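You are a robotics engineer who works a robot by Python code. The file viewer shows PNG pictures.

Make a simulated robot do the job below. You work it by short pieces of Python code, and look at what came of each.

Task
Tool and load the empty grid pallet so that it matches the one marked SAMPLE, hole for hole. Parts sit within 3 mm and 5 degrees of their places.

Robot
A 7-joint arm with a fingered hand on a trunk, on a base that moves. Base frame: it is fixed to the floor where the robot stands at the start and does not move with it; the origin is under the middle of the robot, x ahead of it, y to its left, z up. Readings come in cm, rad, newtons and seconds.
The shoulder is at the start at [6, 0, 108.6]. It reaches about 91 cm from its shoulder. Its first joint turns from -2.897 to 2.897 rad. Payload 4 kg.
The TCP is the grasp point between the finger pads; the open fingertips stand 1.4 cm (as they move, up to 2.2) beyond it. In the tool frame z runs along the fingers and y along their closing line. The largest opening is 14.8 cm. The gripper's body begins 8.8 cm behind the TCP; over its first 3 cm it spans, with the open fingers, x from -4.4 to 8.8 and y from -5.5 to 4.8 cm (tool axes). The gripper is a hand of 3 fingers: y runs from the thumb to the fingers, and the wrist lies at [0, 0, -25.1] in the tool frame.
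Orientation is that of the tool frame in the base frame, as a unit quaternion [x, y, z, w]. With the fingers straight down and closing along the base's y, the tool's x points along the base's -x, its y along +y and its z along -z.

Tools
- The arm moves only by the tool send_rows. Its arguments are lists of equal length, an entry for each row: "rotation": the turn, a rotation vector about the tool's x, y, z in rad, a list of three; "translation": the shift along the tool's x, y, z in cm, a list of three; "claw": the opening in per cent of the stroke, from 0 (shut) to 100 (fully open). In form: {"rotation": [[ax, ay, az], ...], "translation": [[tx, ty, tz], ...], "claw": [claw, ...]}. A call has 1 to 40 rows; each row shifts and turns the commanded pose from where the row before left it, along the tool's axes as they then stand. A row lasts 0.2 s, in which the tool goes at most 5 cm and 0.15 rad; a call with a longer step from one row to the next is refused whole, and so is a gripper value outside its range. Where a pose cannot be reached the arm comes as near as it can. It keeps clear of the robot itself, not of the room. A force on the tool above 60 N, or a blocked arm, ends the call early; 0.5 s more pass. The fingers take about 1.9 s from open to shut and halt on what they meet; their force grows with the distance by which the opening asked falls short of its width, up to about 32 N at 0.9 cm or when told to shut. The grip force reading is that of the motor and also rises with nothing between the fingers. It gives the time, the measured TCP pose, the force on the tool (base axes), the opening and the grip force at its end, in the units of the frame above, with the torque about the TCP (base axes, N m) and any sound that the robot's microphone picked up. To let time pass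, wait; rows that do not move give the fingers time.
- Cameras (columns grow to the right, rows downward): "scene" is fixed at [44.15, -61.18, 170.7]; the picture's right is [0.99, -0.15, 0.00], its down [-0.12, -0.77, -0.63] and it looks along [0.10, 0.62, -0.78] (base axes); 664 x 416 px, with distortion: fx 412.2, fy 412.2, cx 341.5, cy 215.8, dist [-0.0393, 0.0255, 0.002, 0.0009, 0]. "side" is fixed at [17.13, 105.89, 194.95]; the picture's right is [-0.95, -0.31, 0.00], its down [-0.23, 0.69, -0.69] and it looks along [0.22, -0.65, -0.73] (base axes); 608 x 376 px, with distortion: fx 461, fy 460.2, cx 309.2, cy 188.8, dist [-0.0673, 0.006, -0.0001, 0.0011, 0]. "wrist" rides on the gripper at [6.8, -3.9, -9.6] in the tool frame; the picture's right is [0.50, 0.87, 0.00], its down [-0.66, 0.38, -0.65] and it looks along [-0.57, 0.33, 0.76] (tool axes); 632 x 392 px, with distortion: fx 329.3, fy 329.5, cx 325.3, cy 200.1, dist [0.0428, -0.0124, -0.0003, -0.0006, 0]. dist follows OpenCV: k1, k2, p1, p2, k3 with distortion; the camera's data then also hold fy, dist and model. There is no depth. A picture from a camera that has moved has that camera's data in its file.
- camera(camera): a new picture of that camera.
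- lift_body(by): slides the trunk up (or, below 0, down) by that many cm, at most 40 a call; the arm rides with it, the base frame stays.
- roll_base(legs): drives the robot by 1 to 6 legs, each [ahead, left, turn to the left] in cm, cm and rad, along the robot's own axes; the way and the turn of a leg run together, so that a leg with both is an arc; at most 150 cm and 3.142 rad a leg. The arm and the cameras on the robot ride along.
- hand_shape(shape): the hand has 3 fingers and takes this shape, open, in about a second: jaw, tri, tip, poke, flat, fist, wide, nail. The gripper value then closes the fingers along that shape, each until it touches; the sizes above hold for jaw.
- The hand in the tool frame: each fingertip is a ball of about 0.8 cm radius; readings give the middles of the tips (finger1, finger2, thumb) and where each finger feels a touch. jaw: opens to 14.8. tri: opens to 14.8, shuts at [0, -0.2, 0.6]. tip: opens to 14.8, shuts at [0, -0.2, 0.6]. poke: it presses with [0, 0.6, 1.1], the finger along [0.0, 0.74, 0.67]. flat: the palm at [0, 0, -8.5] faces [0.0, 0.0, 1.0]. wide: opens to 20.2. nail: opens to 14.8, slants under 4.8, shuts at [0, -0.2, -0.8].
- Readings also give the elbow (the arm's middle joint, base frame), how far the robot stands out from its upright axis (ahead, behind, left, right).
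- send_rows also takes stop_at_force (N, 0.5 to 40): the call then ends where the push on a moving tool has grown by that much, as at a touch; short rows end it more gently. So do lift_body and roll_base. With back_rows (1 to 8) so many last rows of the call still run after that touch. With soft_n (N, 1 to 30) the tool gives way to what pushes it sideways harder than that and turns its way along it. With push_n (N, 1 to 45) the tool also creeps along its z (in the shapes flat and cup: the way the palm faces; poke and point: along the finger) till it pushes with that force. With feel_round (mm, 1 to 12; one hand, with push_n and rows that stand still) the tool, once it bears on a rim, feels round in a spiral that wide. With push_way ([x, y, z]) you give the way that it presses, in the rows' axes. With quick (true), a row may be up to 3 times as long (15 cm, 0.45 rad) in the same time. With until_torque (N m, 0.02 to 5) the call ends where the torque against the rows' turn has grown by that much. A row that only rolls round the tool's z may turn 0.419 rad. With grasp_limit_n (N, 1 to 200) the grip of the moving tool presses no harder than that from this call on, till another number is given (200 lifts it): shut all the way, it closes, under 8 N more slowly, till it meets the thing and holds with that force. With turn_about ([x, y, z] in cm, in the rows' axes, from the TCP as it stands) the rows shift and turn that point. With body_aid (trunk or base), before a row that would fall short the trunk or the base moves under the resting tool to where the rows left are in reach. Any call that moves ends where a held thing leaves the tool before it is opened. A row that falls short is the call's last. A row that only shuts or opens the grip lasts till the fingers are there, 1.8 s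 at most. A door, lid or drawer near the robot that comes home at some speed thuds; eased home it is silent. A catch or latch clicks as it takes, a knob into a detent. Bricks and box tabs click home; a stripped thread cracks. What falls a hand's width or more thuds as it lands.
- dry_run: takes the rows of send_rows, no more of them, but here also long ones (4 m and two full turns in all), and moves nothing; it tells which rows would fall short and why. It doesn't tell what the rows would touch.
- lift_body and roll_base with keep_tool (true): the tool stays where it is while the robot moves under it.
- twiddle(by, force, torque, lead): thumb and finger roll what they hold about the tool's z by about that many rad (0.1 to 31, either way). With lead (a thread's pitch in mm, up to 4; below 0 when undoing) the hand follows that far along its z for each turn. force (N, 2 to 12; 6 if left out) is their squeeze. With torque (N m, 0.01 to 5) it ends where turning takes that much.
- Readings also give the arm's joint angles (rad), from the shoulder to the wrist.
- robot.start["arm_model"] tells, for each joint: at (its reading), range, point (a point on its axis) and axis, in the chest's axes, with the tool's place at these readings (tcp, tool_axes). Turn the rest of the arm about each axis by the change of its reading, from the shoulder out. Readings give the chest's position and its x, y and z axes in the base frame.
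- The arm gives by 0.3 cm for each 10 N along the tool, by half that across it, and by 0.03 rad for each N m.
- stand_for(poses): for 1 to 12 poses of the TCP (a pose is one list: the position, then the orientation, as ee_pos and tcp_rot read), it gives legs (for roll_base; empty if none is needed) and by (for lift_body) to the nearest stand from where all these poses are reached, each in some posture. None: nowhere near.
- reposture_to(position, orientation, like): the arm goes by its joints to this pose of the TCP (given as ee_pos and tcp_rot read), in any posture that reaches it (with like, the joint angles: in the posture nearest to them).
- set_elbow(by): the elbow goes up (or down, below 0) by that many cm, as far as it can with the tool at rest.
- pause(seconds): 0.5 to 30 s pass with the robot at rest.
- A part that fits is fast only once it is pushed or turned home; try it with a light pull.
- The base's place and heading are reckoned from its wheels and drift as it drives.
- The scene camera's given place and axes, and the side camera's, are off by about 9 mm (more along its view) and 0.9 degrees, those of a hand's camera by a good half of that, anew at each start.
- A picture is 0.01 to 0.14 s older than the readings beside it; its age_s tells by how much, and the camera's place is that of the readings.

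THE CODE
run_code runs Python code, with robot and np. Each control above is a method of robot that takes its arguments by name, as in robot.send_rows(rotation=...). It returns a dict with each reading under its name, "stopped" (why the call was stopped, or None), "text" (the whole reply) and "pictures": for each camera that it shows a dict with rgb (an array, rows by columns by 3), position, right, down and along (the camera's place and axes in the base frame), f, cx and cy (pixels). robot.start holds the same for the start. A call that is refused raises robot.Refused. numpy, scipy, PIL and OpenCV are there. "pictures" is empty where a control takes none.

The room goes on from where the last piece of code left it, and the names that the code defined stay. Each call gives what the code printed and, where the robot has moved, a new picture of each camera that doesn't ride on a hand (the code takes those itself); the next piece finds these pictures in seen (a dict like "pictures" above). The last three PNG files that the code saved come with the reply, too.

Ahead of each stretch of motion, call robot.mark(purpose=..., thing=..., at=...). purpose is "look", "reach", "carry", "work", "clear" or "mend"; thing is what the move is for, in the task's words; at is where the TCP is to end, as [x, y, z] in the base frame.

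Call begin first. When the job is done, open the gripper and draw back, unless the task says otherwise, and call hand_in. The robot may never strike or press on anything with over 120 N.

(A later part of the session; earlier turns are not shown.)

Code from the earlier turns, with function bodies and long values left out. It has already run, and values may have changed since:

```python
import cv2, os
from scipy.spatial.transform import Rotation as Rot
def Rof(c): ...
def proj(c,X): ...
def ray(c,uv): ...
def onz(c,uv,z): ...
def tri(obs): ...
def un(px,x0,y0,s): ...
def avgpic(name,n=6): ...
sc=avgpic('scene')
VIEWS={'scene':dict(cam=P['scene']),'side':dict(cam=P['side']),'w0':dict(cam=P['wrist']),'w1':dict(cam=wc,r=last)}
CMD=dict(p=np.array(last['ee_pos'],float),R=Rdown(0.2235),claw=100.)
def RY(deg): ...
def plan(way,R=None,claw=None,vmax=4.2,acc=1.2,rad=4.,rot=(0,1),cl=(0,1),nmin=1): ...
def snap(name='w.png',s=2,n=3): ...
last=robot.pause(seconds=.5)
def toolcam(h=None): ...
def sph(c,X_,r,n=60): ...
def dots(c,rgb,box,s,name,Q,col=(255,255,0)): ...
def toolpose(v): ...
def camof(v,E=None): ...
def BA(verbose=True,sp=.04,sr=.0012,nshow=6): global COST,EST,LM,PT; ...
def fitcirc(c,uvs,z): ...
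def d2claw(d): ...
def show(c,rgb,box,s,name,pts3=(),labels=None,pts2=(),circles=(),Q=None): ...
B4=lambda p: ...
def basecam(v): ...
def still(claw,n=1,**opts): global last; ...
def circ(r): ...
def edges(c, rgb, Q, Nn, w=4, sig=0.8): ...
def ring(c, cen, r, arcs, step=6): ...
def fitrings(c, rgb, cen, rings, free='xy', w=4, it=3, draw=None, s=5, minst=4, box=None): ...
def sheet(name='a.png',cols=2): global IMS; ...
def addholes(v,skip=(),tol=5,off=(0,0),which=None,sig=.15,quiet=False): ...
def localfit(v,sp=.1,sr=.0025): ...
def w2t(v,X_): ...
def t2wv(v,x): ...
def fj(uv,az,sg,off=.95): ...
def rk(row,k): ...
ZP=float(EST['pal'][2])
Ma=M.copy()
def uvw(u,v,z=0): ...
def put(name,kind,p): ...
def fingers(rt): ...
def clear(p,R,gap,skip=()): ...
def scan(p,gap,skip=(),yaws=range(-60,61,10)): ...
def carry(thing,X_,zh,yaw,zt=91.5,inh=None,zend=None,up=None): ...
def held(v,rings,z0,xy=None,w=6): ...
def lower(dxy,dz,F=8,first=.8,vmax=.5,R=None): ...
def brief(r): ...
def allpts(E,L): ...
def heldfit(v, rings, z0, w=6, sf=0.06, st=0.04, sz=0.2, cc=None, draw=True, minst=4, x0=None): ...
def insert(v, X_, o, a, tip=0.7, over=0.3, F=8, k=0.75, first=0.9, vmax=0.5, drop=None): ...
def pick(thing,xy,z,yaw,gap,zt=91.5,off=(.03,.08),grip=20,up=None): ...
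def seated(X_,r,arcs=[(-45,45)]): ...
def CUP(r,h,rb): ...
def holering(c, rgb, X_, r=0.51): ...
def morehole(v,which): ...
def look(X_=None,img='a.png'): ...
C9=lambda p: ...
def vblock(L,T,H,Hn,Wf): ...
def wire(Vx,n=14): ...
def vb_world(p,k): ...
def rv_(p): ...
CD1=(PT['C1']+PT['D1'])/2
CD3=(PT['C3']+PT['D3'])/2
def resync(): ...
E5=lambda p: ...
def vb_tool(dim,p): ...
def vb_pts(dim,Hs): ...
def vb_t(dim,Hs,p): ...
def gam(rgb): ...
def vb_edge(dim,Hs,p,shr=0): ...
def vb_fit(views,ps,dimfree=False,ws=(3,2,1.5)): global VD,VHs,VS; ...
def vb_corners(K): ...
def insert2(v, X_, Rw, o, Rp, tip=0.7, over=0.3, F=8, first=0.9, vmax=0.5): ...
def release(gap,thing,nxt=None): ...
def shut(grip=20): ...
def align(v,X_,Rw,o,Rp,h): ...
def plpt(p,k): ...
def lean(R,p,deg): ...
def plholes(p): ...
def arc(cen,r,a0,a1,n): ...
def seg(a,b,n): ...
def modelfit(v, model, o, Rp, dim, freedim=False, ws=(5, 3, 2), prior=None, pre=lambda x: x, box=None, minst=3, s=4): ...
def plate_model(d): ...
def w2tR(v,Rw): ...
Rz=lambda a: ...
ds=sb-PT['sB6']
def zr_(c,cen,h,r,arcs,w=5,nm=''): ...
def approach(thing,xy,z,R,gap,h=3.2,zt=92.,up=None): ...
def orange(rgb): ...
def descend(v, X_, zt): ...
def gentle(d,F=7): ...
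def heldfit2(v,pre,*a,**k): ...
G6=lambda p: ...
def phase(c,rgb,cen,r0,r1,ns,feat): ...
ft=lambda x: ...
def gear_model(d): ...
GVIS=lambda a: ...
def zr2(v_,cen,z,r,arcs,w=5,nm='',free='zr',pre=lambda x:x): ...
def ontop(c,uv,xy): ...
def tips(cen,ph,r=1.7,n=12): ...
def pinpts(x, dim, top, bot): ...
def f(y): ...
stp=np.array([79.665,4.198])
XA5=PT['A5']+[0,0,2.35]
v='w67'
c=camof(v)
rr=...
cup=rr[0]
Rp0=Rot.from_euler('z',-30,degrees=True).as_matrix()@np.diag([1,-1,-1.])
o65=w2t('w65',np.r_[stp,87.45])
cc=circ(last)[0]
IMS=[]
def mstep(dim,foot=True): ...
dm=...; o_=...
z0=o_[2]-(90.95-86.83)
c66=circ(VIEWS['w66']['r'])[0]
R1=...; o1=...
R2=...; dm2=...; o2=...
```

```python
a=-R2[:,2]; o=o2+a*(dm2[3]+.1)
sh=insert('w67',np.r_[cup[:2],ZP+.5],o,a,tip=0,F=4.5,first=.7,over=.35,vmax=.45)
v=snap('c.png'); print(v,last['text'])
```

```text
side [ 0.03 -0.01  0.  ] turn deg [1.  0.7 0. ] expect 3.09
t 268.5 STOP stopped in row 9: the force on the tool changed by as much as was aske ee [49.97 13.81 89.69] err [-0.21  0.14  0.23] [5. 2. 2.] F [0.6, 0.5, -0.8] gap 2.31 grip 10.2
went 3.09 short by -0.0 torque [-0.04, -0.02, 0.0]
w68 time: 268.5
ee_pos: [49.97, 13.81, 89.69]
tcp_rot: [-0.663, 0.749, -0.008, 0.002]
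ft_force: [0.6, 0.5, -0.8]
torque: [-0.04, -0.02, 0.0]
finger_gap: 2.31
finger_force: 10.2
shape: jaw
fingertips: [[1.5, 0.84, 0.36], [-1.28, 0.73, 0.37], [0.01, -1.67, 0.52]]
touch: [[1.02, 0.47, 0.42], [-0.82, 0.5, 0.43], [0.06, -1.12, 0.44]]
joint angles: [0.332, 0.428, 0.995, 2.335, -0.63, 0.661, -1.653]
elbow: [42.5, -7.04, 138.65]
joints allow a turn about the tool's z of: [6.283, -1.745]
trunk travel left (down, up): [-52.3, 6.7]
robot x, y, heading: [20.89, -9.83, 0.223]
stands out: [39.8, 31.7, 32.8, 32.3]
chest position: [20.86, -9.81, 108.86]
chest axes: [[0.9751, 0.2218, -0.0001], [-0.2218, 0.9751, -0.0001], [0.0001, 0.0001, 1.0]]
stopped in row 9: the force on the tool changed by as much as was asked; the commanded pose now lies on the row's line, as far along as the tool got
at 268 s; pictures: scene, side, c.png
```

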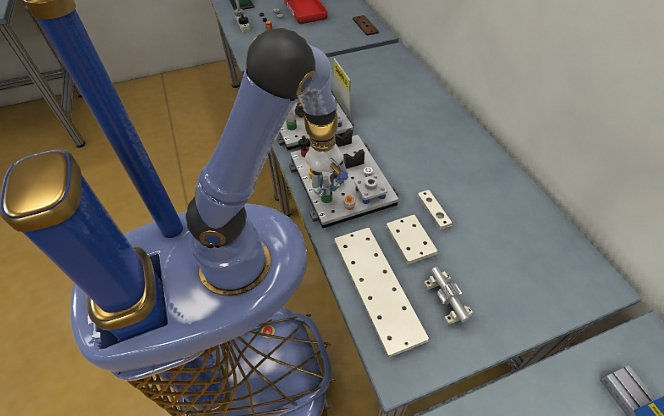

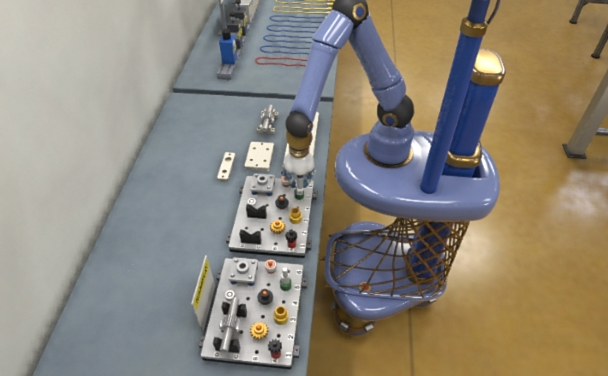

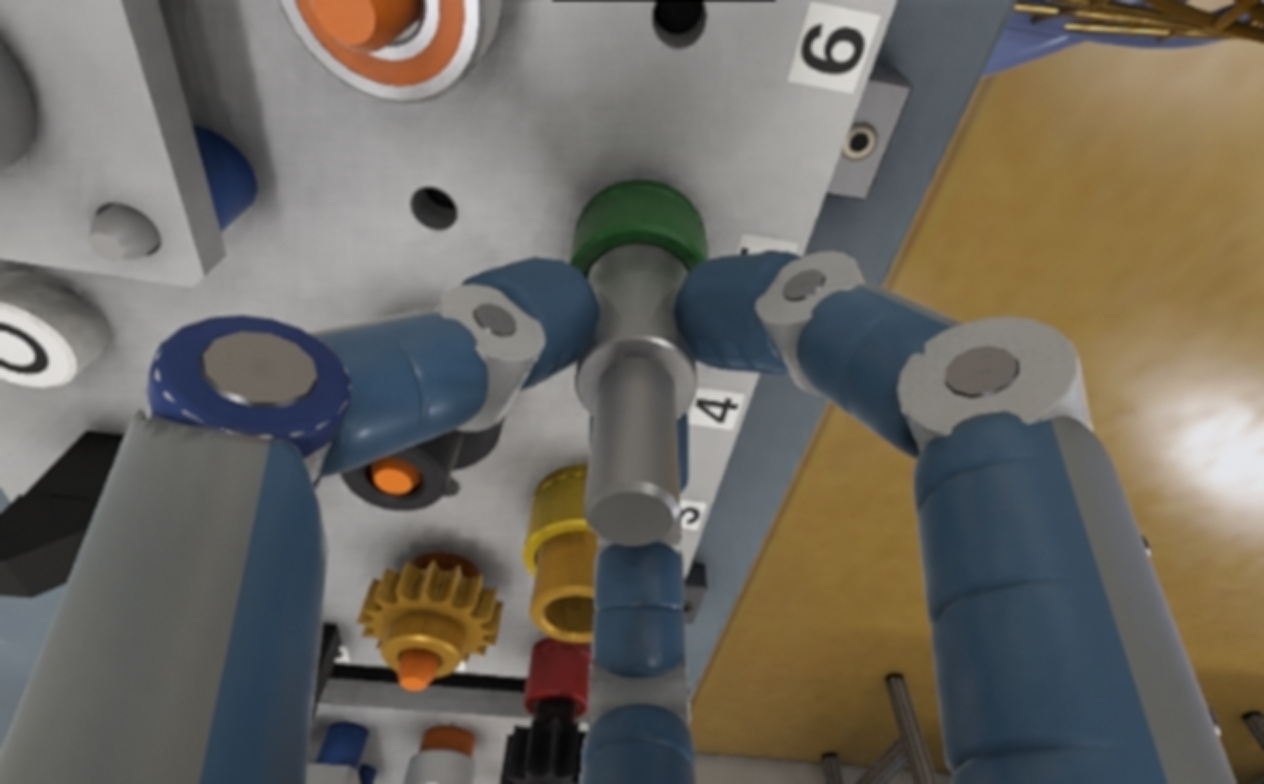

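```python
IMS=[]
Xs=uvw(68.3,-36.1,85)
L=[]
for v_ in VIEWS:
    c_=camof(v_); Y=(Xs-c_['position'])@Rof(c_).T
    if Y[2]>1:
        q=proj(c_,Xs)[0]
        if -40<q[0]<672 and -40<q[1]<432 and np.hypot(Y[0],Y[1])/Y[2]<1.35: L.append(v_); print(v_,q.round(),round(np.linalg.norm(Y)),(c_['position']@Ma).round(1))
print(Xs,CD1,CD3,CD1@Ma,CD3@Ma)
```

```text
scene [450. 295.] 100 [ 28.7 -68.9 170.4]
side [267. 117.] 177 [ 40.1  99.2 195.1]
w0 [202. 310.] 68 [  8.6 -31.3 118. ]
w1 [241. 225.] 48 [ 33.5 -42.9 118. ]
w28 [ 38. 208.] 17 [ 55.6 -42.   94.7]
w45 [355. 322.] 24 [ 59.9 -55.3  96.4]
w46 [357. 372.] 22 [ 59.8 -55.   93.1]
w49 [576. 230.] 21 [ 73.5 -52.9  96.6]
w50 [584. 315.] 20 [ 75.  -53.3  93.1]
[ 74.628 -19.969  85.   ] [57.53  35.022 84.801] [59.679 25.666 84.801] [63.889 21.319 84.801] [63.898 11.719 84.801]
at 268 s; pictures: none, as the robot has not moved
```

```python
IMS=[]
for v_,box,s in (('w45',(215,240,475,392),3),('w46',(215,240,475,392),3),('w49',(450,110,632,392),2),('w28',(0,60,200,340),2)):
    c_=camof(v_); IMS.append(show(c_,c_['rgb'],box,s,None))
sheet('a.png',2)
scn=avgpic('scene',24); sdn=avgpic('side',24)
Xm=(PT['sC1']+PT['sD1']+PT['sC3']+PT['sD3'])/4+ds*.5+[0,0,4]
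for cam_,rgb_,X_,s,h in ((camof('scene'),scn['rgb'],Xs,10,36),(camof('side'),sdn['rgb'],Xm,10,36)):
    q=proj(cam_,X_)[0]; IMS.append(show(cam_,rgb_,(q[0]-h,q[1]-h,q[0]+h,q[1]+h),s,None))
sheet('b.png',2)
for cam_,rgb_,X_,s,h in ((camof('side'),sdn['rgb'],Xs,16,22),(camof('scene'),sc['rgb'],Xm,16,22)):
    q=proj(cam_,X_)[0]; IMS.append(show(cam_,rgb_,(q[0]-h,q[1]-h,q[0]+h,q[1]+h),s,None))
sheet('c.png',2)
```

```text
at 268 s; pictures: a.png, b.png, c.png
```

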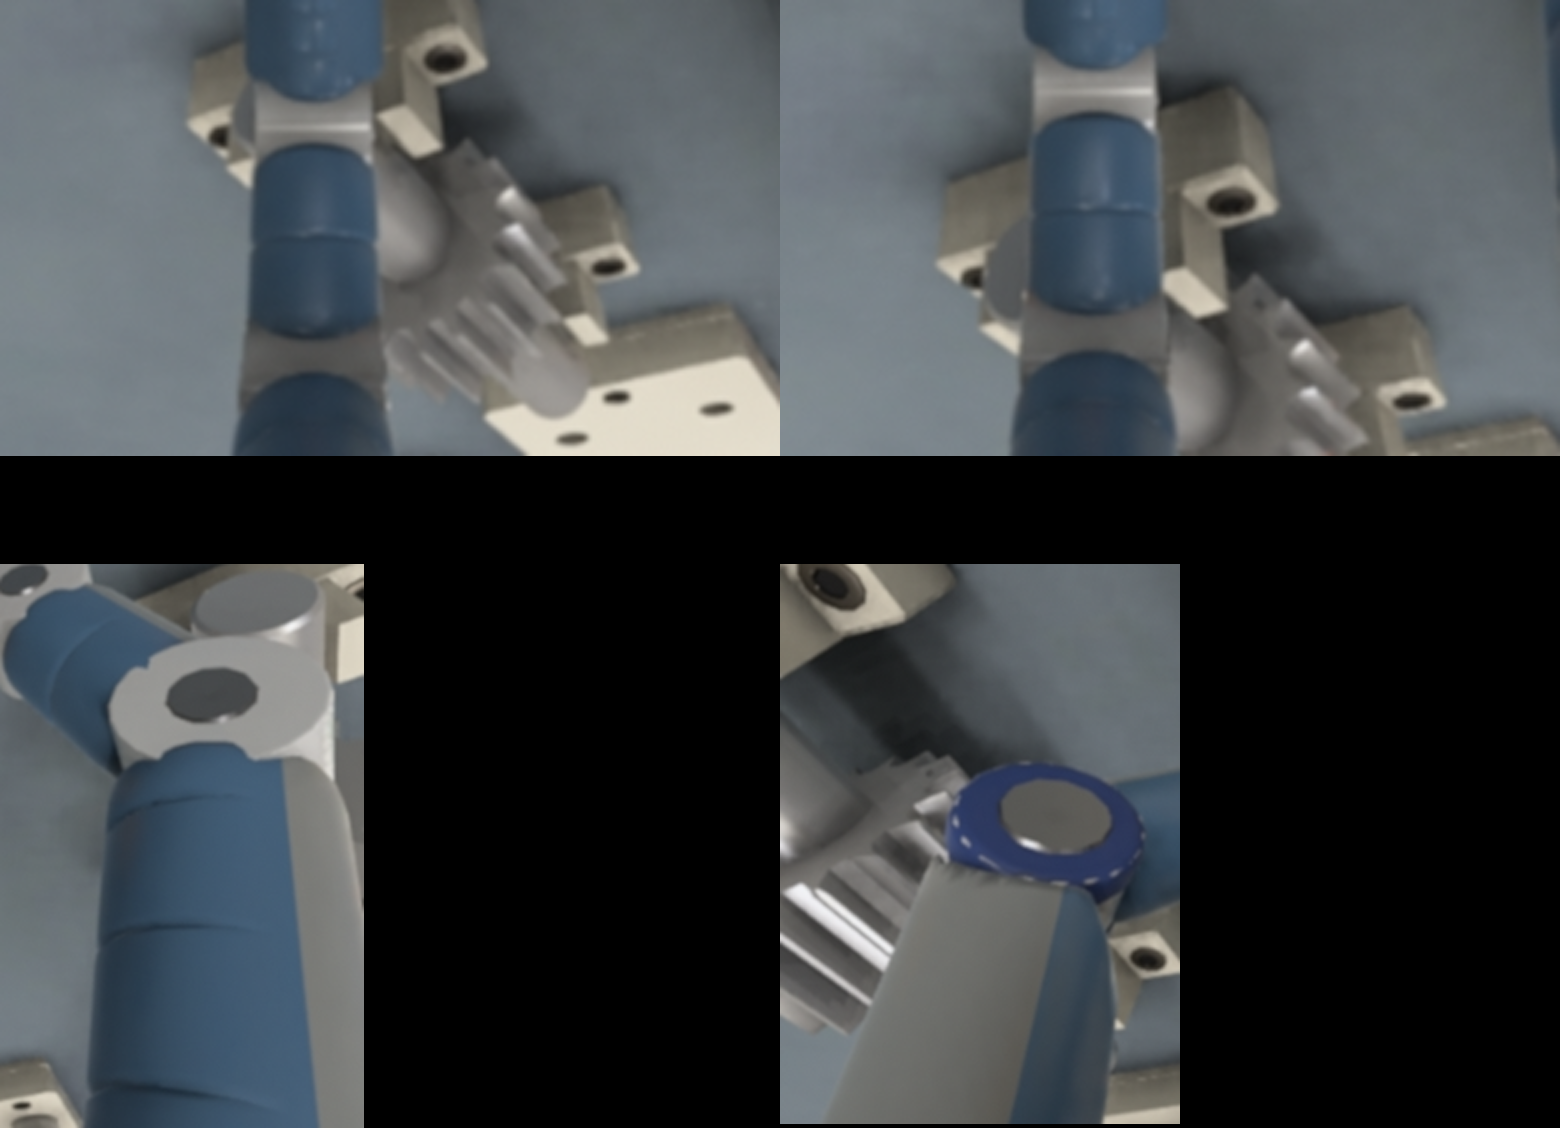

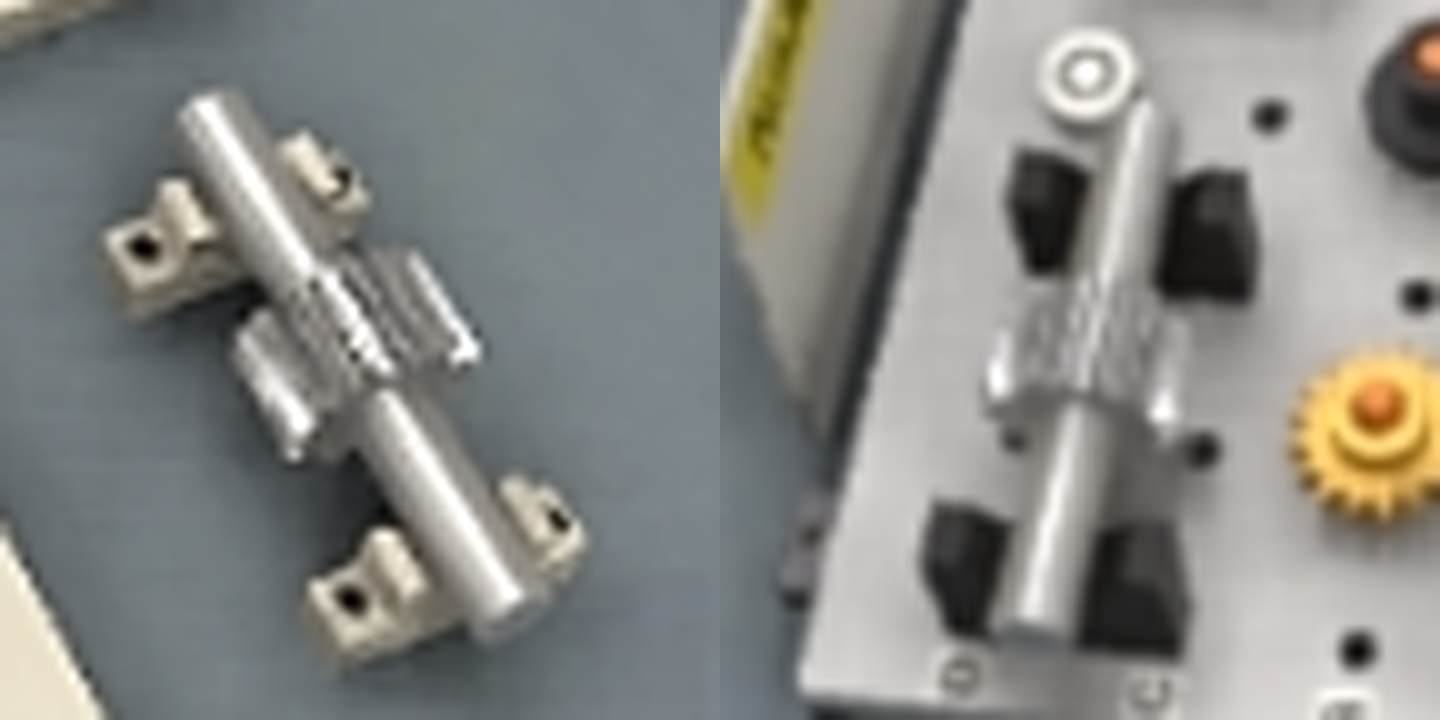

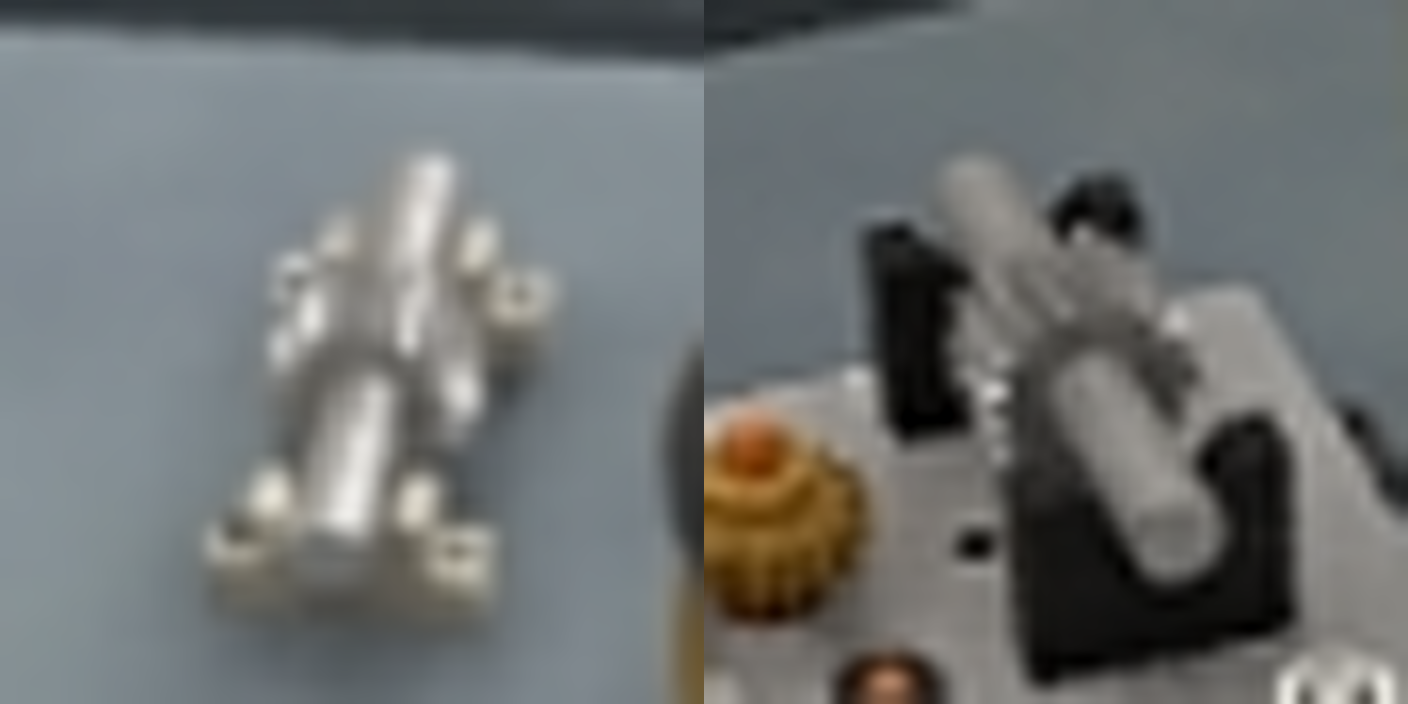

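```python
cS=camof('scene'); cD=camof('side')
qS=proj(cS,Xs)[0]; oS=(int(qS[0]-36),int(qS[1]-36))
E1,res=tri([(cS,un((507,615),*oS,10)),(camof('w49'),un((257,40),450,110,2))]); print(E1@Ma,res)
def vring(u,v,z,r,a0=0,a1=360,n=36):
    t=np.radians(np.linspace(a0,a1,n)); return np.c_[u+r*np.cos(t),v+0*t,z+r*np.sin(t)]@Ma.T
def shQ(u,v,z,rj=1.,Lh=7.,rg=2.4,wg=1.5,n=30):
    return np.vstack([vring(u,v-Lh,z,rj,n=n//2),vring(u,v+Lh,z,rj,n=n//2),vring(u,v-wg,z,rg,n=n),vring(u,v+wg,z,rg,n=n)])
e=E1@Ma
def sheetsh(Q):
    global IMS; IMS=[]
    IMS.append(show(cS,scn['rgb'],(oS[0],oS[1],oS[0]+72,oS[1]+72),7,None,Q=Q))
    for v_,box,s in (('w45',(265,240,435,392),3),('w46',(265,240,435,392),3),('w49',(500,90,632,220),3),('w28',(0,60,200,310),2),('w1',(190,175,290,275),5)):
        c_=camof(v_); IMS.append(show(c_,c_['rgb'],box,s,None,Q=Q))
    sheet('a.png',3)
sheetsh(shQ(e[0],e[1]+7,e[2]))
```

```text
[ 68.013 -42.514  85.168] [np.float64(0.042412115207222524), np.float64(0.09981485605219091)]
at 268 s; pictures: a.png
```

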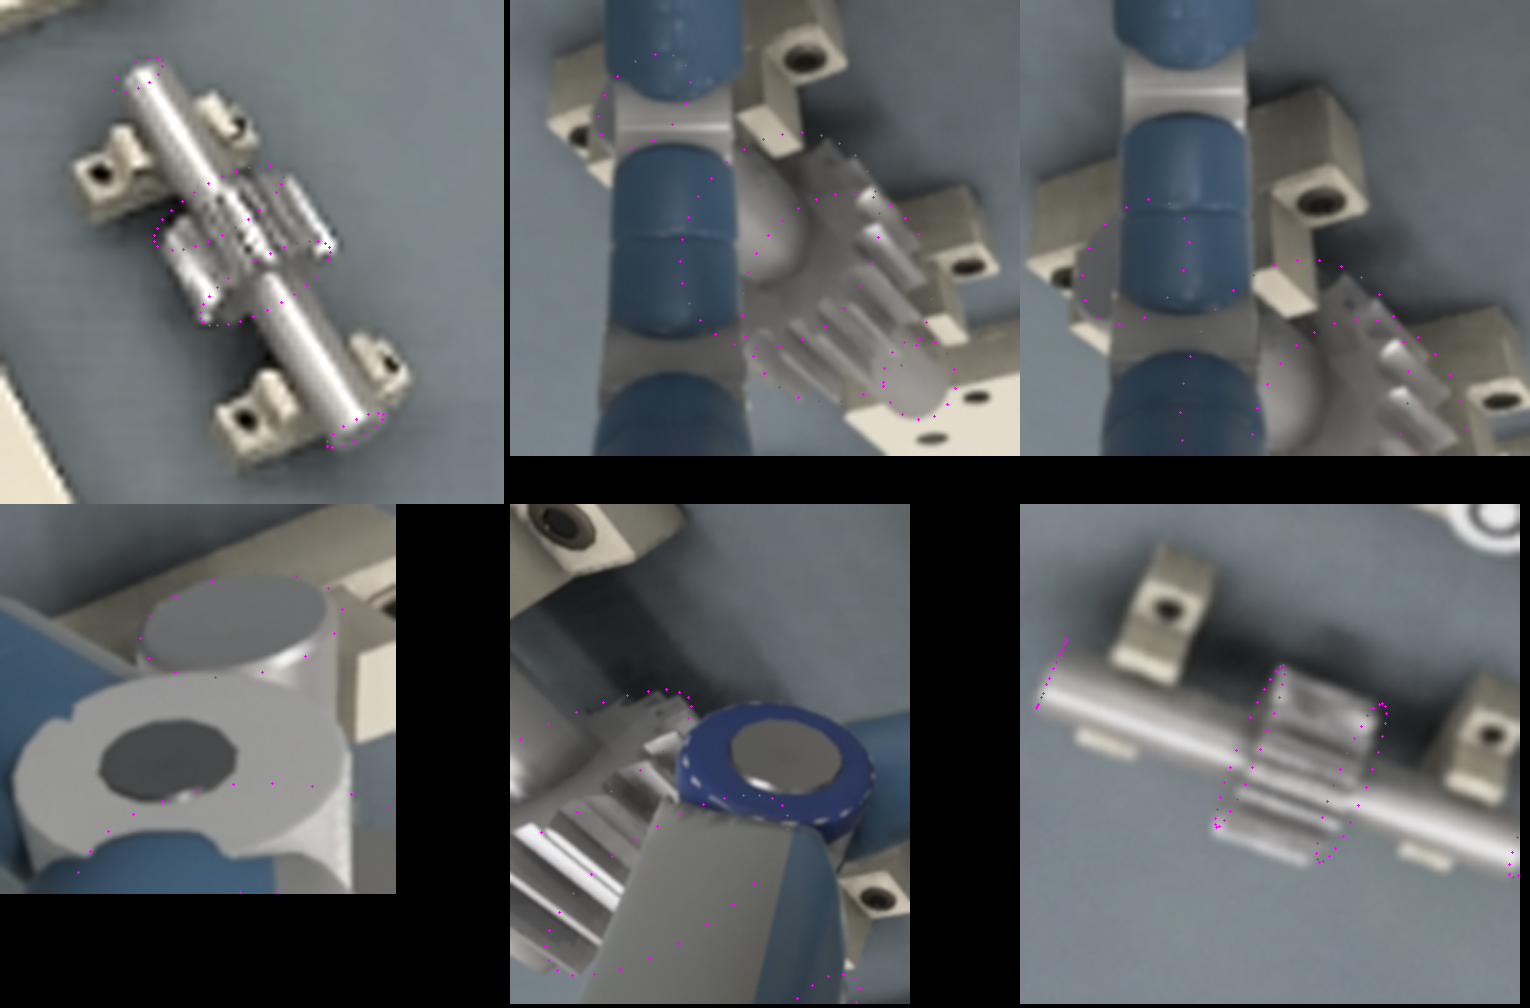

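```python
m=(PT['sC1']+PT['sD1']+PT['sC3']+PT['sD3'])/4+ds*.5; mu=m@Ma; print(mu)
IMS=[]
Q=shQ(mu[0],mu[1],88.8,rg=2.35,wg=1.4)
holes=[PT[k]+ds*.5 for k in ('sC2','sD2','sC4','sB1','sB3')]
for cam_,rgb_,s,h in ((cD,sdn['rgb'],11,34),(cS,sc['rgb'],18,21)):
    q=proj(cam_,m+[0,0,3.5])[0]; IMS.append(show(cam_,rgb_,(q[0]-h,q[1]-h,q[0]+h,q[1]+h),s,None,Q=Q,pts3=holes))
sheet('a.png',2)
for v_ in VIEWS:
    c_=camof(v_); Y=(m+[0,0,4]-c_['position'])@Rof(c_).T
    if Y[2]>1:
        q=proj(c_,m+[0,0,4])[0]
        if -40<q[0]<672 and -40<q[1]<432 and np.hypot(Y[0],Y[1])/Y[2]<1.35: print(v_,q.round(),round(np.linalg.norm(Y)),(c_['position']@Ma).round(1))
```

```text
[63.877 49.507 84.801]
scene [311.  84.] 148 [ 28.7 -68.9 170.4]
side [229. 324.] 120 [ 40.1  99.2 195.1]
w0 [606. 379.] 102 [  8.6 -31.3 118. ]
w1 [636. 370.] 102 [ 33.5 -42.9 118. ]
w12 [394. 425.] 43 [53.6  9.7 99.7]
w23 [148. 413.] 39 [53.3 13.8 99.2]
w43 [510. 426.] 58 [ 59.5  -7.  101.2]
w51 [413. 405.] 42 [ 52.9  10.4 101.1]
w55 [353. 430.] 53 [ 54.3  -0.6 101.9]
w59 [140. 417.] 48 [ 53.3   4.2 101.2]
w63 [117. 362.] 39 [ 53.9  13.9 102.6]
w64 [102. 400.] 39 [54.  13.8 99.4]
w67 [168. 431.] 58 [ 53.1  -5.3 102.5]
at 268 s; pictures: a.png
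```

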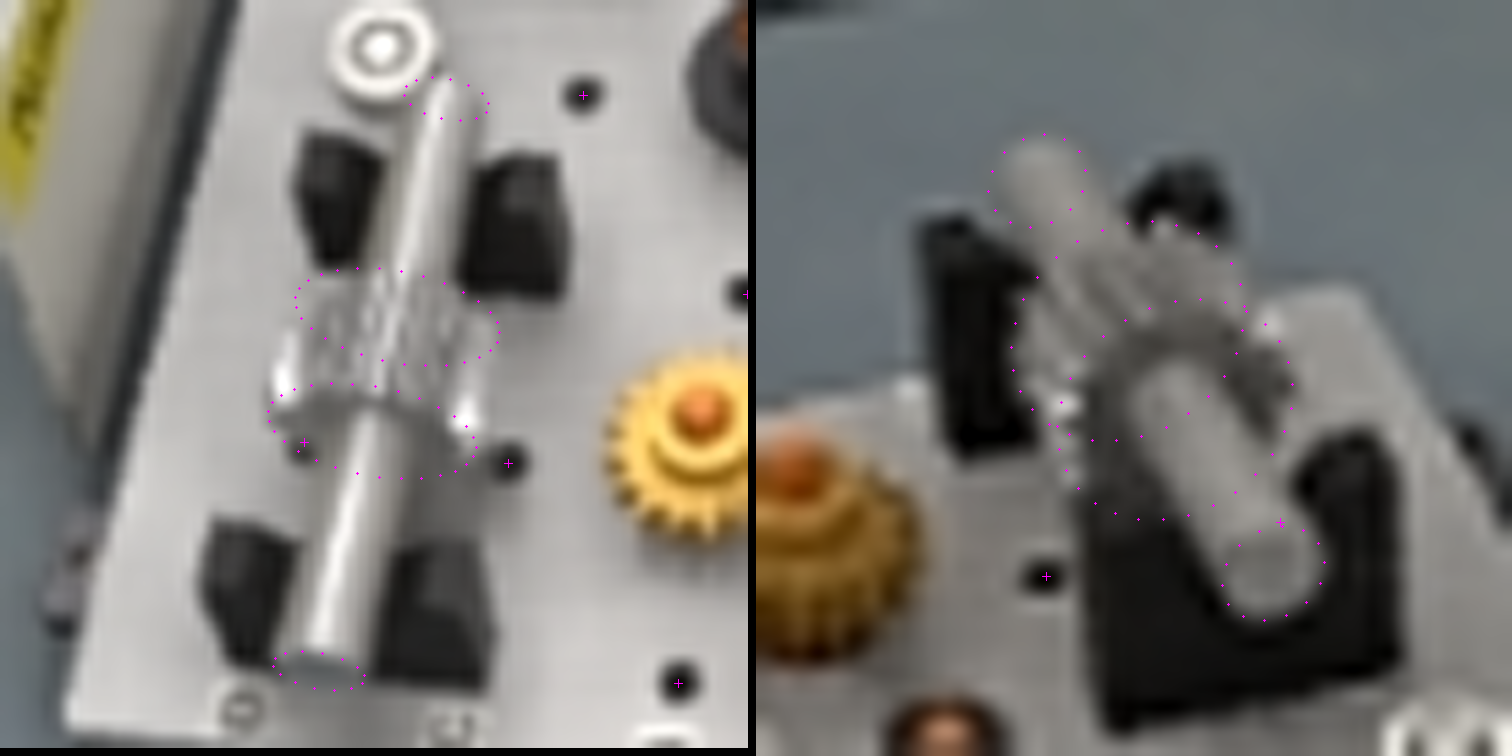

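```python
p45=lambda p:un(np.array(p)-[510,0],265,240,3); p46=lambda p:un(np.array(p)-[1020,0],265,240,3); p1=lambda p:un(np.array(p)-[1020,504],190,175,5)
Xp,res=tri([(camof('w45'),p45((770,131))),(camof('w46'),p46((1287,288))),(camof('w1'),p1((1475,790))),(cS,un((272,378),*oS,7))]); print(Xp@Ma,np.round(res,1))
print((onz(camof('w45'),p45([(738,117),(765,103),(802,148),(776,158)]),Xp[2])@Ma).round(2))
print((onz(camof('w46'),p46([(1255,272),(1286,259),(1318,305),(1288,318)]),Xp[2])@Ma).round(2))
print((onz(camof('w45'),p45([(925,320),(946,315),(968,338),(946,345)]),Xp[2])@Ma).round(2))
Xb,res=tri([(camof('w45'),p45((804,59))),(camof('w46'),p46((1321,203))),(camof('w1'),p1((1492,735))),(cS,un((246,420),*oS,7))]); print(Xb@Ma,np.round(res,1))
print((onz(camof('w46'),p46([(1272,192),(1335,165),(1367,208),(1311,230)]),Xb[2])@Ma).round(2))
Xb2,res=tri([(camof('w45'),p45((968,267))),(camof('w46'),p46((1502,401))),(camof('w1'),p1((1167,609))),(cS,un((101,173),*oS,7))]); print(Xb2@Ma,np.round(res,1))
# V block seen from close by
c_=camof('w63'); show(c_,gam(c_['rgb']),(0,10,170,120),6,'a.png')
```

```text
[ 69.02  -34.173  81.278] [ 8.3  7.4 29.6 18.5]
[[ 69.15 -36.2   81.28]
 [ 68.29 -36.37  81.28]
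 [ 68.33 -34.12  81.28]
 [ 69.13 -34.05  81.28]]
[[ 69.9  -34.37  81.28]
 [ 68.98 -34.54  81.28]
 [ 69.31 -32.07  81.28]
 [ 70.27 -31.83  81.28]]
[[ 69.05 -23.24  81.28]
 [ 68.33 -23.22  81.28]
 [ 68.27 -21.29  81.28]
 [ 69.09 -21.16  81.28]]
[ 67.894 -34.447  79.662] [ 9.2  5.3 31.  19.3]
[[ 69.06 -34.88  79.66]
 [ 67.21 -35.16  79.66]
 [ 67.31 -32.99  79.66]
 [ 69.   -32.75  79.66]]
[ 63.606 -37.155  87.265] [ 8.5 24.6 29.8 20.4]
at 268 s; pictures: a.png
```

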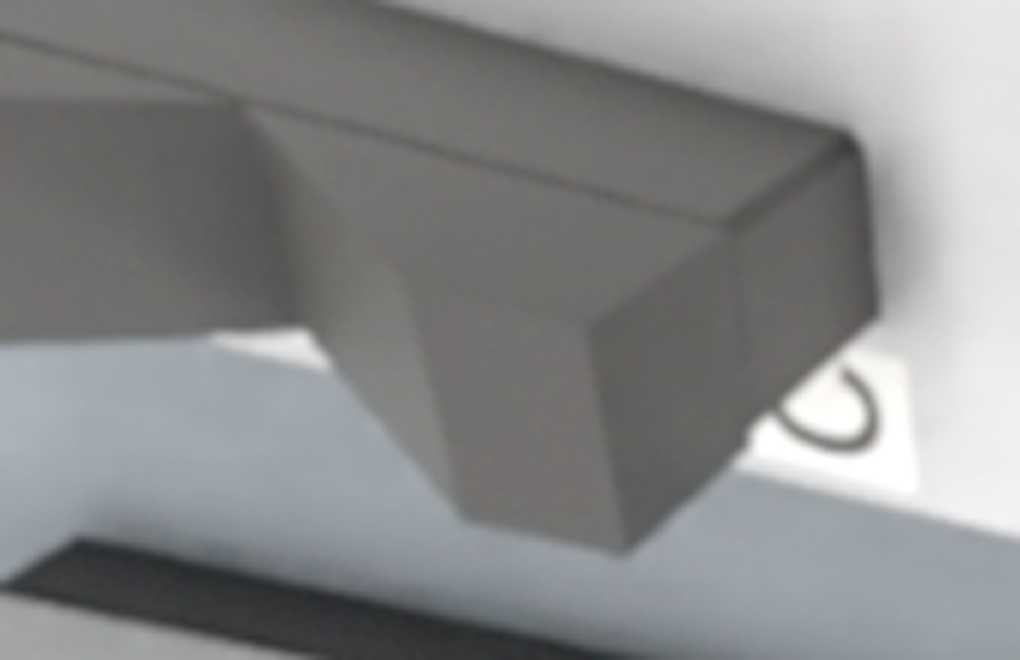

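```python
Xp,res=tri([(camof('w45'),p45((770,131))),(camof('w46'),p46((1287,288))),(camof('w1'),p1((1146,668))),(cS,un((272,378),*oS,7))]); print(Xp@Ma,np.round(res,1))
print((onz(camof('w45'),p45([(738,117),(765,103),(802,148),(776,158)]),Xp[2])@Ma).round(2))
print((onz(camof('w46'),p46([(1255,272),(1286,259),(1318,305),(1288,318)]),Xp[2])@Ma).round(2))
print((onz(camof('w45'),p45([(925,320),(946,315),(968,338),(946,345)]),Xp[2])@Ma).round(2))
Xb,res=tri([(camof('w45'),p45((804,59))),(camof('w46'),p46((1321,203))),(camof('w1'),p1((1167,609))),(cS,un((246,420),*oS,7))]); print(Xb@Ma,np.round(res,1))
print((onz(camof('w46'),p46([(1272,192),(1335,165),(1367,208),(1311,230)]),Xb[2])@Ma).round(2))
Xb2,res=tri([(camof('w45'),p45((968,267))),(camof('w46'),p46((1502,401))),(camof('w1'),p1((1492,735))),(cS,un((101,173),*oS,7))]); print(Xb2@Ma,np.round(res,1))
# V block: points on its -v face
c_=camof('w63'); vface=(CD1@Ma)[1]-.78
for nm,px in (('notch',(240,104)),('ear in',(400,272)),('ear out',(588,325)),('foot',(850,130)),('step',(727,228))):
    d=ray(c_,un(px,0,10,6))[0]@Ma; p0=c_['position']@Ma; x=p0+d*(vface-p0[1])/d[1]; print(nm,(x-CD1@Ma).round(2))
for px in ((465,520),(622,553)):
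    print((onz(c_,un([px],0,10,6),89.4)@Ma-CD1@Ma).round(2))
```

```text
[ 66.491 -40.236  85.142] [1.5 1.9 1.5 1.1]
[[ 66.78 -41.09  85.14]
 [ 66.13 -41.22  85.14]
 [ 66.16 -39.54  85.14]
 [ 66.76 -39.5   85.14]]
[[ 66.59 -41.11  85.14]
 [ 65.96 -41.22  85.14]
 [ 66.19 -39.56  85.14]
 [ 66.84 -39.4   85.14]]
[[ 66.7  -31.45  85.14]
 [ 66.16 -31.43  85.14]
 [ 66.12 -29.99  85.14]
 [ 66.73 -29.9   85.14]]
[ 65.532 -40.505  83.884] [0.4 0.7 0.1 0.1]
[[ 66.14 -41.19  83.88]
 [ 64.87 -41.39  83.88]
 [ 64.94 -39.9   83.88]
 [ 66.1  -39.74  83.88]]
[ 65.546 -30.85   83.863] [0.7 0.3 0.  0.1]
notch [-0.05 -0.78  2.69]
ear in [-1.91 -0.78  4.5 ]
ear out [-3.   -0.78  4.57]
foot [-2.91 -0.78  0.19]
step [-2.99 -0.78  2.6 ]
[[-2.01  0.81  4.6 ]]
[[-2.96  0.79  4.6 ]]
at 268 s; pictures: none, as the robot has not moved
```

```python
from matplotlib.path import Path as MPath
```

```text
Traceback (most recent call last):
  File "code118", line 2, in <module>
    from matplotlib.path import Path as MPath
ModuleNotFoundError: No module named 'matplotlib'
at 268 s; pictures: none, as the robot has not moved
```

```python
def dpoly(Pq,poly):
    c_=np.array(poly,np.float32).reshape(-1,1,2); return np.array([max(0,-cv2.pointPolygonTest(c_,(float(a),float(b)),True)) for a,b in Pq])
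Vp=[(-3,-4.06),(3,-4.06),(3,.54),(1.95,.54),(0,-1.41),(-1.95,.54),(-3,.54)]
Cp=[(-3.1,-3.25),(3.1,-3.25),(3.1,-1.3),(1.9,-1.3),(1.9,.05),(1.2,.05),(0,-1.3),(-1.2,.05),(-1.9,.05),(-1.9,-1.3),(-3.1,-1.3)]
def RL(deg,yaw=90):
    # hand leaned about the shaft's axis (v); the wrist moves toward the thumb's side
    R=RY(yaw); return R@Rot.from_euler('x',-deg,degrees=True).as_matrix()
print((RL(30)[:,2]@Ma).round(2),(RL(30)[:,1]@Ma).round(2),(RL(30)[:,0]@Ma).round(2))
def shclear(th,rt,dl,zt=.55,back=0):
    F=fingers(rt); Q=((F[:,:3]-[0,-dl,zt+back])@RL(th).T)@Ma; s=F[:,3]-.03
    dv=np.clip(np.abs(np.abs(Q[:,1])-4.8)-.78,0,None); rr_=np.hypot(Q[:,0],Q[:,2])
    out=[(np.hypot(dpoly(Q[:,[0,2]],p_),dv)-s).min() for p_ in (Vp,Cp)]
    out+=[(rr_-1-s).min(),(np.hypot(np.clip(rr_-2.35,0,None),np.clip(np.abs(Q[:,1])-1.4,0,None))-s).min(),(Q[:,2]-s).min()+3.25]
    return np.round(out,2)
print('V, cradle, journal, gear, bench')
for th in (0,20,25,30,35,40):
    print(th,'grip',shclear(th,2.54,.53)[:2],'open3.8',shclear(th,3.8,.2),'open4.1',shclear(th,4.1,.45),'open4.3',shclear(th,4.3,.5))
```

```text
[-0.5  -0.   -0.87] [-0.87 -0.    0.5 ] [ 0. -1.  0.]
V, cradle, journal, gear, bench
0 grip [0.08 0.46] open3.8 [-0.57 -0.22  0.28  0.43  2.26] open4.1 [-0.76 -0.1   0.69  0.49  2.21] open4.3 [-0.9  -0.02  0.84  0.64  2.18]
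20 grip [0.58 0.9 ] open3.8 [-0.2   0.08  0.28  0.43  1.04] open4.1 [-0.34  0.1   0.69  0.49  0.98] open4.3 [-0.5   0.14  0.84  0.64  0.9 ]
25 grip [0.7 1. ] open3.8 [-0.08  0.18  0.28  0.43  0.76] open4.1 [-0.25  0.22  0.69  0.49  0.69] open4.3 [-0.36  0.26  0.84  0.64  0.6 ]
30 grip [0.82 1.1 ] open3.8 [-0.    0.3   0.28  0.43  0.49] open4.1 [-0.12  0.35  0.69  0.49  0.42] open4.3 [-0.18  0.39  0.84  0.64  0.31]
35 grip [0.94 1.18] open3.8 [0.09 0.43 0.28 0.43 0.23] open4.1 [0.04 0.5  0.69 0.49 0.16] open4.3 [0.01 0.54 0.84 0.64 0.05]
40 grip [1.06 1.26] open3.8 [ 0.21  0.56  0.28  0.43 -0.01] open4.1 [ 0.19  0.66  0.69  0.49 -0.08] open4.3 [ 0.2   0.7   0.84  0.64 -0.2 ]
at 268 s; pictures: none, as the robot has not moved
```

```python
print('V, cradle, journal, gear, bench')
for th in (28,32,36,40):
    print(th)
    for rt,dl in ((3.3,.15),(3.5,.15),(3.55,.2),(3.65,.25),(3.8,.3),(3.9,.35)):
        print('  ',rt,dl,[shclear(th,rt,dl,back=b).tolist() for b in (-.2,0,.5,1.5)])
def tcpfor(Xc,R,dl=.5,zt=.55): return Xc-R@np.array([0,-dl,zt])
Xs=uvw(68.05,-35.55,85.2); XV=(CD1+CD3)/2+[0,0,4.06]
for th in (30,36):
  for X_ in (Xs,XV):
    R=RL(th); p=tcpfor(X_,R)
    R0=CMD['R']; rv=Rot.from_matrix(R0.T@R).as_rotvec()
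    r=robot.dry_run(rotation=[[0,0,0],rv.tolist(),[0,0,0]],translation=[(R0.T@[0,0,7]).tolist(),(R0.T@(p+[0,0,7]-CMD['p']-[0,0,7])).tolist(),(R.T@[0,0,-7]).tolist()],claw=[30]*3); print(th,p,r['text'][:400])
```

```text
V, cradle, journal, gear, bench
28
   3.3 0.15 [[0.19, 0.44, -0.0, -0.01, 0.7], [0.31, 0.55, -0.02, -0.02, 0.88], [0.63, 0.82, 0.03, 0.01, 1.32], [1.38, 1.55, 0.47, 0.28, 2.2]]
   3.5 0.15 [[0.05, 0.32, 0.1, 0.19, 0.58], [0.16, 0.41, 0.08, 0.18, 0.75], [0.47, 0.72, 0.12, 0.2, 1.2], [1.25, 1.47, 0.53, 0.45, 2.08]]
   3.55 0.2 [[0.02, 0.29, 0.18, 0.2, 0.57], [0.13, 0.4, 0.16, 0.18, 0.75], [0.43, 0.71, 0.19, 0.2, 1.19], [1.22, 1.48, 0.59, 0.45, 2.07]]
   3.65 0.25 [[-0.04, 0.24, 0.28, 0.25, 0.53], [0.08, 0.35, 0.26, 0.23, 0.71], [0.36, 0.69, 0.28, 0.25, 1.15], [1.17, 1.47, 0.66, 0.49, 2.03]]
   3.8 0.3 [[-0.11, 0.18, 0.41, 0.35, 0.46], [-0.01, 0.29, 0.38, 0.33, 0.64], [0.26, 0.65, 0.4, 0.35, 1.08], [1.11, 1.46, 0.75, 0.58, 1.96]]
   3.9 0.35 [[-0.15, 0.17, 0.51, 0.4, 0.42], [-0.08, 0.28, 0.48, 0.38, 0.6], [0.22, 0.64, 0.5, 0.39, 1.04], [1.08, 1.46, 0.83, 0.62, 1.93]]
32
   3.3 0.15 [[0.27, 0.52, -0.0, -0.01, 0.52], [0.39, 0.61, -0.02, -0.02, 0.69], [0.71, 0.89, 0.03, 0.01, 1.11], [1.49, 1.62, 0.47, 0.28, 1.96]]
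   3.5 0.15 [[0.13, 0.38, 0.1, 0.19, 0.39], [0.26, 0.49, 0.08, 0.18, 0.56], [0.56, 0.8, 0.12, 0.2, 0.98], [1.37, 1.55, 0.53, 0.45, 1.83]]
   3.55 0.2 [[0.1, 0.37, 0.18, 0.2, 0.38], [0.23, 0.48, 0.16, 0.18, 0.55], [0.52, 0.8, 0.19, 0.2, 0.97], [1.35, 1.55, 0.59, 0.45, 1.82]]
   3.65 0.25 [[0.05, 0.33, 0.28, 0.25, 0.34], [0.15, 0.44, 0.26, 0.23, 0.51], [0.46, 0.78, 0.28, 0.25, 0.93], [1.3, 1.55, 0.66, 0.49, 1.78]]
   3.8 0.3 [[-0.03, 0.28, 0.41, 0.35, 0.26], [0.05, 0.4, 0.38, 0.33, 0.43], [0.37, 0.76, 0.4, 0.35, 0.86], [1.24, 1.54, 0.75, 0.58, 1.71]]
   3.9 0.35 [[-0.09, 0.27, 0.51, 0.4, 0.22], [0.01, 0.39, 0.48, 0.38, 0.39], [0.34, 0.75, 0.5, 0.39, 0.82], [1.21, 1.55, 0.83, 0.62, 1.67]]
36
   3.3 0.15 [[0.35, 0.58, -0.0, -0.01, 0.35], [0.48, 0.67, -0.02, -0.02, 0.51], [0.8, 0.96, 0.03, 0.01, 0.92], [1.6, 1.69, 0.47, 0.28, 1.72]]
   3.5 0.15 [[0.22, 0.46, 0.1, 0.19, 0.2], [0.33, 0.57, 0.08, 0.18, 0.37], [0.65, 0.87, 0.12, 0.2, 0.77], [1.49, 1.63, 0.53, 0.45, 1.58]]
   3.55 0.2 [[0.19, 0.45, 0.18, 0.2, 0.2], [0.29, 0.56, 0.16, 0.18, 0.36], [0.62, 0.88, 0.19, 0.2, 0.76], [1.47, 1.63, 0.59, 0.45, 1.57]]
   3.65 0.25 [[0.13, 0.42, 0.28, 0.25, 0.16], [0.22, 0.54, 0.26, 0.23, 0.32], [0.56, 0.87, 0.28, 0.25, 0.72], [1.43, 1.63, 0.66, 0.49, 1.53]]
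   3.8 0.3 [[0.04, 0.38, 0.41, 0.35, 0.08], [0.14, 0.51, 0.38, 0.33, 0.24], [0.49, 0.86, 0.4, 0.35, 0.64], [1.37, 1.62, 0.75, 0.58, 1.45]]
   3.9 0.35 [[-0.01, 0.37, 0.51, 0.4, 0.03], [0.1, 0.5, 0.48, 0.38, 0.2], [0.46, 0.86, 0.5, 0.39, 0.6], [1.34, 1.64, 0.83, 0.62, 1.41]]
40
   3.3 0.15 [[0.43, 0.64, -0.0, -0.01, 0.19], [0.57, 0.74, -0.02, -0.02, 0.34], [0.89, 1.02, 0.03, 0.01, 0.72], [1.72, 1.77, 0.47, 0.28, 1.49]]
   3.5 0.15 [[0.3, 0.54, 0.1, 0.19, 0.03], [0.41, 0.64, 0.08, 0.18, 0.19], [0.75, 0.95, 0.12, 0.2, 0.57], [1.61, 1.7, 0.53, 0.45, 1.34]]
   3.55 0.2 [[0.26, 0.53, 0.18, 0.2, 0.03], [0.37, 0.65, 0.16, 0.18, 0.18], [0.72, 0.96, 0.19, 0.2, 0.56], [1.59, 1.71, 0.59, 0.45, 1.33]]
   3.65 0.25 [[0.2, 0.51, 0.28, 0.25, -0.02], [0.31, 0.63, 0.26, 0.23, 0.14], [0.67, 0.96, 0.28, 0.25, 0.52], [1.55, 1.7, 0.66, 0.49, 1.29]]
   3.8 0.3 [[0.12, 0.48, 0.41, 0.35, -0.1], [0.23, 0.61, 0.38, 0.33, 0.05], [0.61, 0.96, 0.4, 0.35, 0.44], [1.5, 1.7, 0.75, 0.58, 1.2]]
   3.9 0.35 [[0.09, 0.49, 0.51, 0.4, -0.15], [0.21, 0.62, 0.48, 0.38, 0.01], [0.58, 0.97, 0.5, 0.39, 0.39], [1.48, 1.72, 0.83, 0.62, 1.16]]
30 [ 74.108 -19.524  85.926] every row is in reach
fingertips at the last pose, as now bent (base frame): [[73.4, -21.1, 86.1], [72.8, -18.4, 86.0], [75.1, -19.2, 84.7]]
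30 [58.451 30.309 89.587] every row is in reach
fingertips at the last pose, as now bent (base frame): [[57.8, 28.7, 89.8], [57.2, 31.5, 89.7], [59.5, 30.7, 88.4]]
36 [ 74.182 -19.507  85.939] would fall short: row 2, 3 (row 2: joint 6, 7 at its end (1 is at the shoulder); short by 1.0 cm and 0.017 rad; another posture of the arm reaches the last pose; with body_aid the robot looks for a place from which the rows are in reach)
fingertips at the last pose, as now bent (base frame): [[73.5, -21.1, 86.2], [72.9, -18.4, 86.1], [75.1, -19.2, 84.6]]
36 [58.525 30.326 89.6  ] every row is in reach
fingertips at the last pose, as now bent (base frame): [[57.8, 28.7, 89.9], [57.3, 31.5, 89.8], [59.4, 30.6, 88.3]]
at 268 s; pictures: scene, side
```

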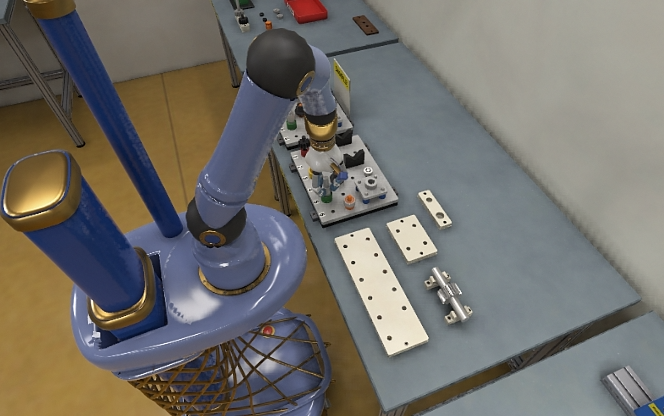

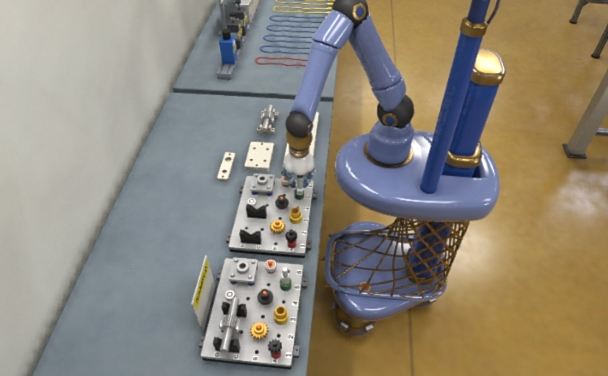

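```python
am=robot.start['arm_model']; print(am if len(str(am))<2500 else str(am)[:2500])
def dry(way,R,**kw):
    rows,p,R,c=plan(way,R,None,**kw); r=robot.dry_run(**rows); print(len(rows['claw']),r['text'][:330].split('\n')[0]); return r
p0=CMD['p']
for th in (24,27,30,32,34):
    R=RL(th); p=tcpfor(Xs,R,.35); h=p-R[:,2]*4.5
    print(th,end=' '); r=dry([[p0[0],p0[1],96.5],[h[0]+1,h[1],95],h-R[:,2]*1.5,h,p],R,rad=2.5,acc=1.,rot=(.15,.75))
print(r.keys())
```

```text
{'at': [0.06336, -0.23911, -0.80338, 2.11674, -0.18413, 1.19834, -2.3555], 'range': [[-2.86234, 2.86234], [-1.46608, 2.05949], [-2.56563, 2.56563], [0.03491, 2.56563], [-2.86234, 2.86234], [-2.00713, 2.00713], [-3.00197, 3.00197]], 'point': [[6.0, 0.0, -16.17], [6.0, 0.0, 0.02], [3.62, 0.15, 9.83], [0.34, -2.28, 33.32], [7.61, -10.48, 32.9], [22.1, -24.96, 24.9], [22.1, -24.96, 17.9]], 'axis': [[0.0, 0.0, -1.0], [0.0634, 0.998, 0.0], [-0.2363, 0.015, 0.9716], [0.7419, 0.6485, 0.1705], [0.659, -0.6582, -0.3639], [0.7067, 0.7075, -0.0001], [-0.0001, 0.0, -1.0]], 'slides': [False, False, False, False, False, False, False], 'tcp': [22.1, -24.96, -0.17], 'tool_axes': [[-1.0, 0.0, 0.0001], [0.0, 1.0, 0.0], [-0.0001, 0.0, -1.0]]}
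24 18 every row is in reach
27 18 every row is in reach
30 18 would fall short: row 14 (row 14: joint 6, 7 at its end (1 is at the shoulder); short by 2.2 cm and 0.0 rad; another posture of the arm reaches the last pose; with body_aid the robot looks for a place from which the rows are in reach)
32 18 would fall short: row 13, 14 (row 13: joint 6, 7 at its end (1 is at the shoulder); short by 0.4 cm and 0.0 rad; another posture of the arm reaches the last pose; with body_aid the robot looks for a place from which the rows are in reach)
34 18 would fall short: row 13, 14 (row 13: joint 6, 7 at its end (1 is at the shoulder); short by 1.3 cm and 0.017 rad; another posture of the arm reaches the last pose; with body_aid the robot looks for a place from which the rows are in reach)
dict_keys(['stopped', 'text', 'would fall short', 'fingertips at the last pose, as now bent (base frame)', 'pictures'])
at 268 s; pictures: scene, side
```

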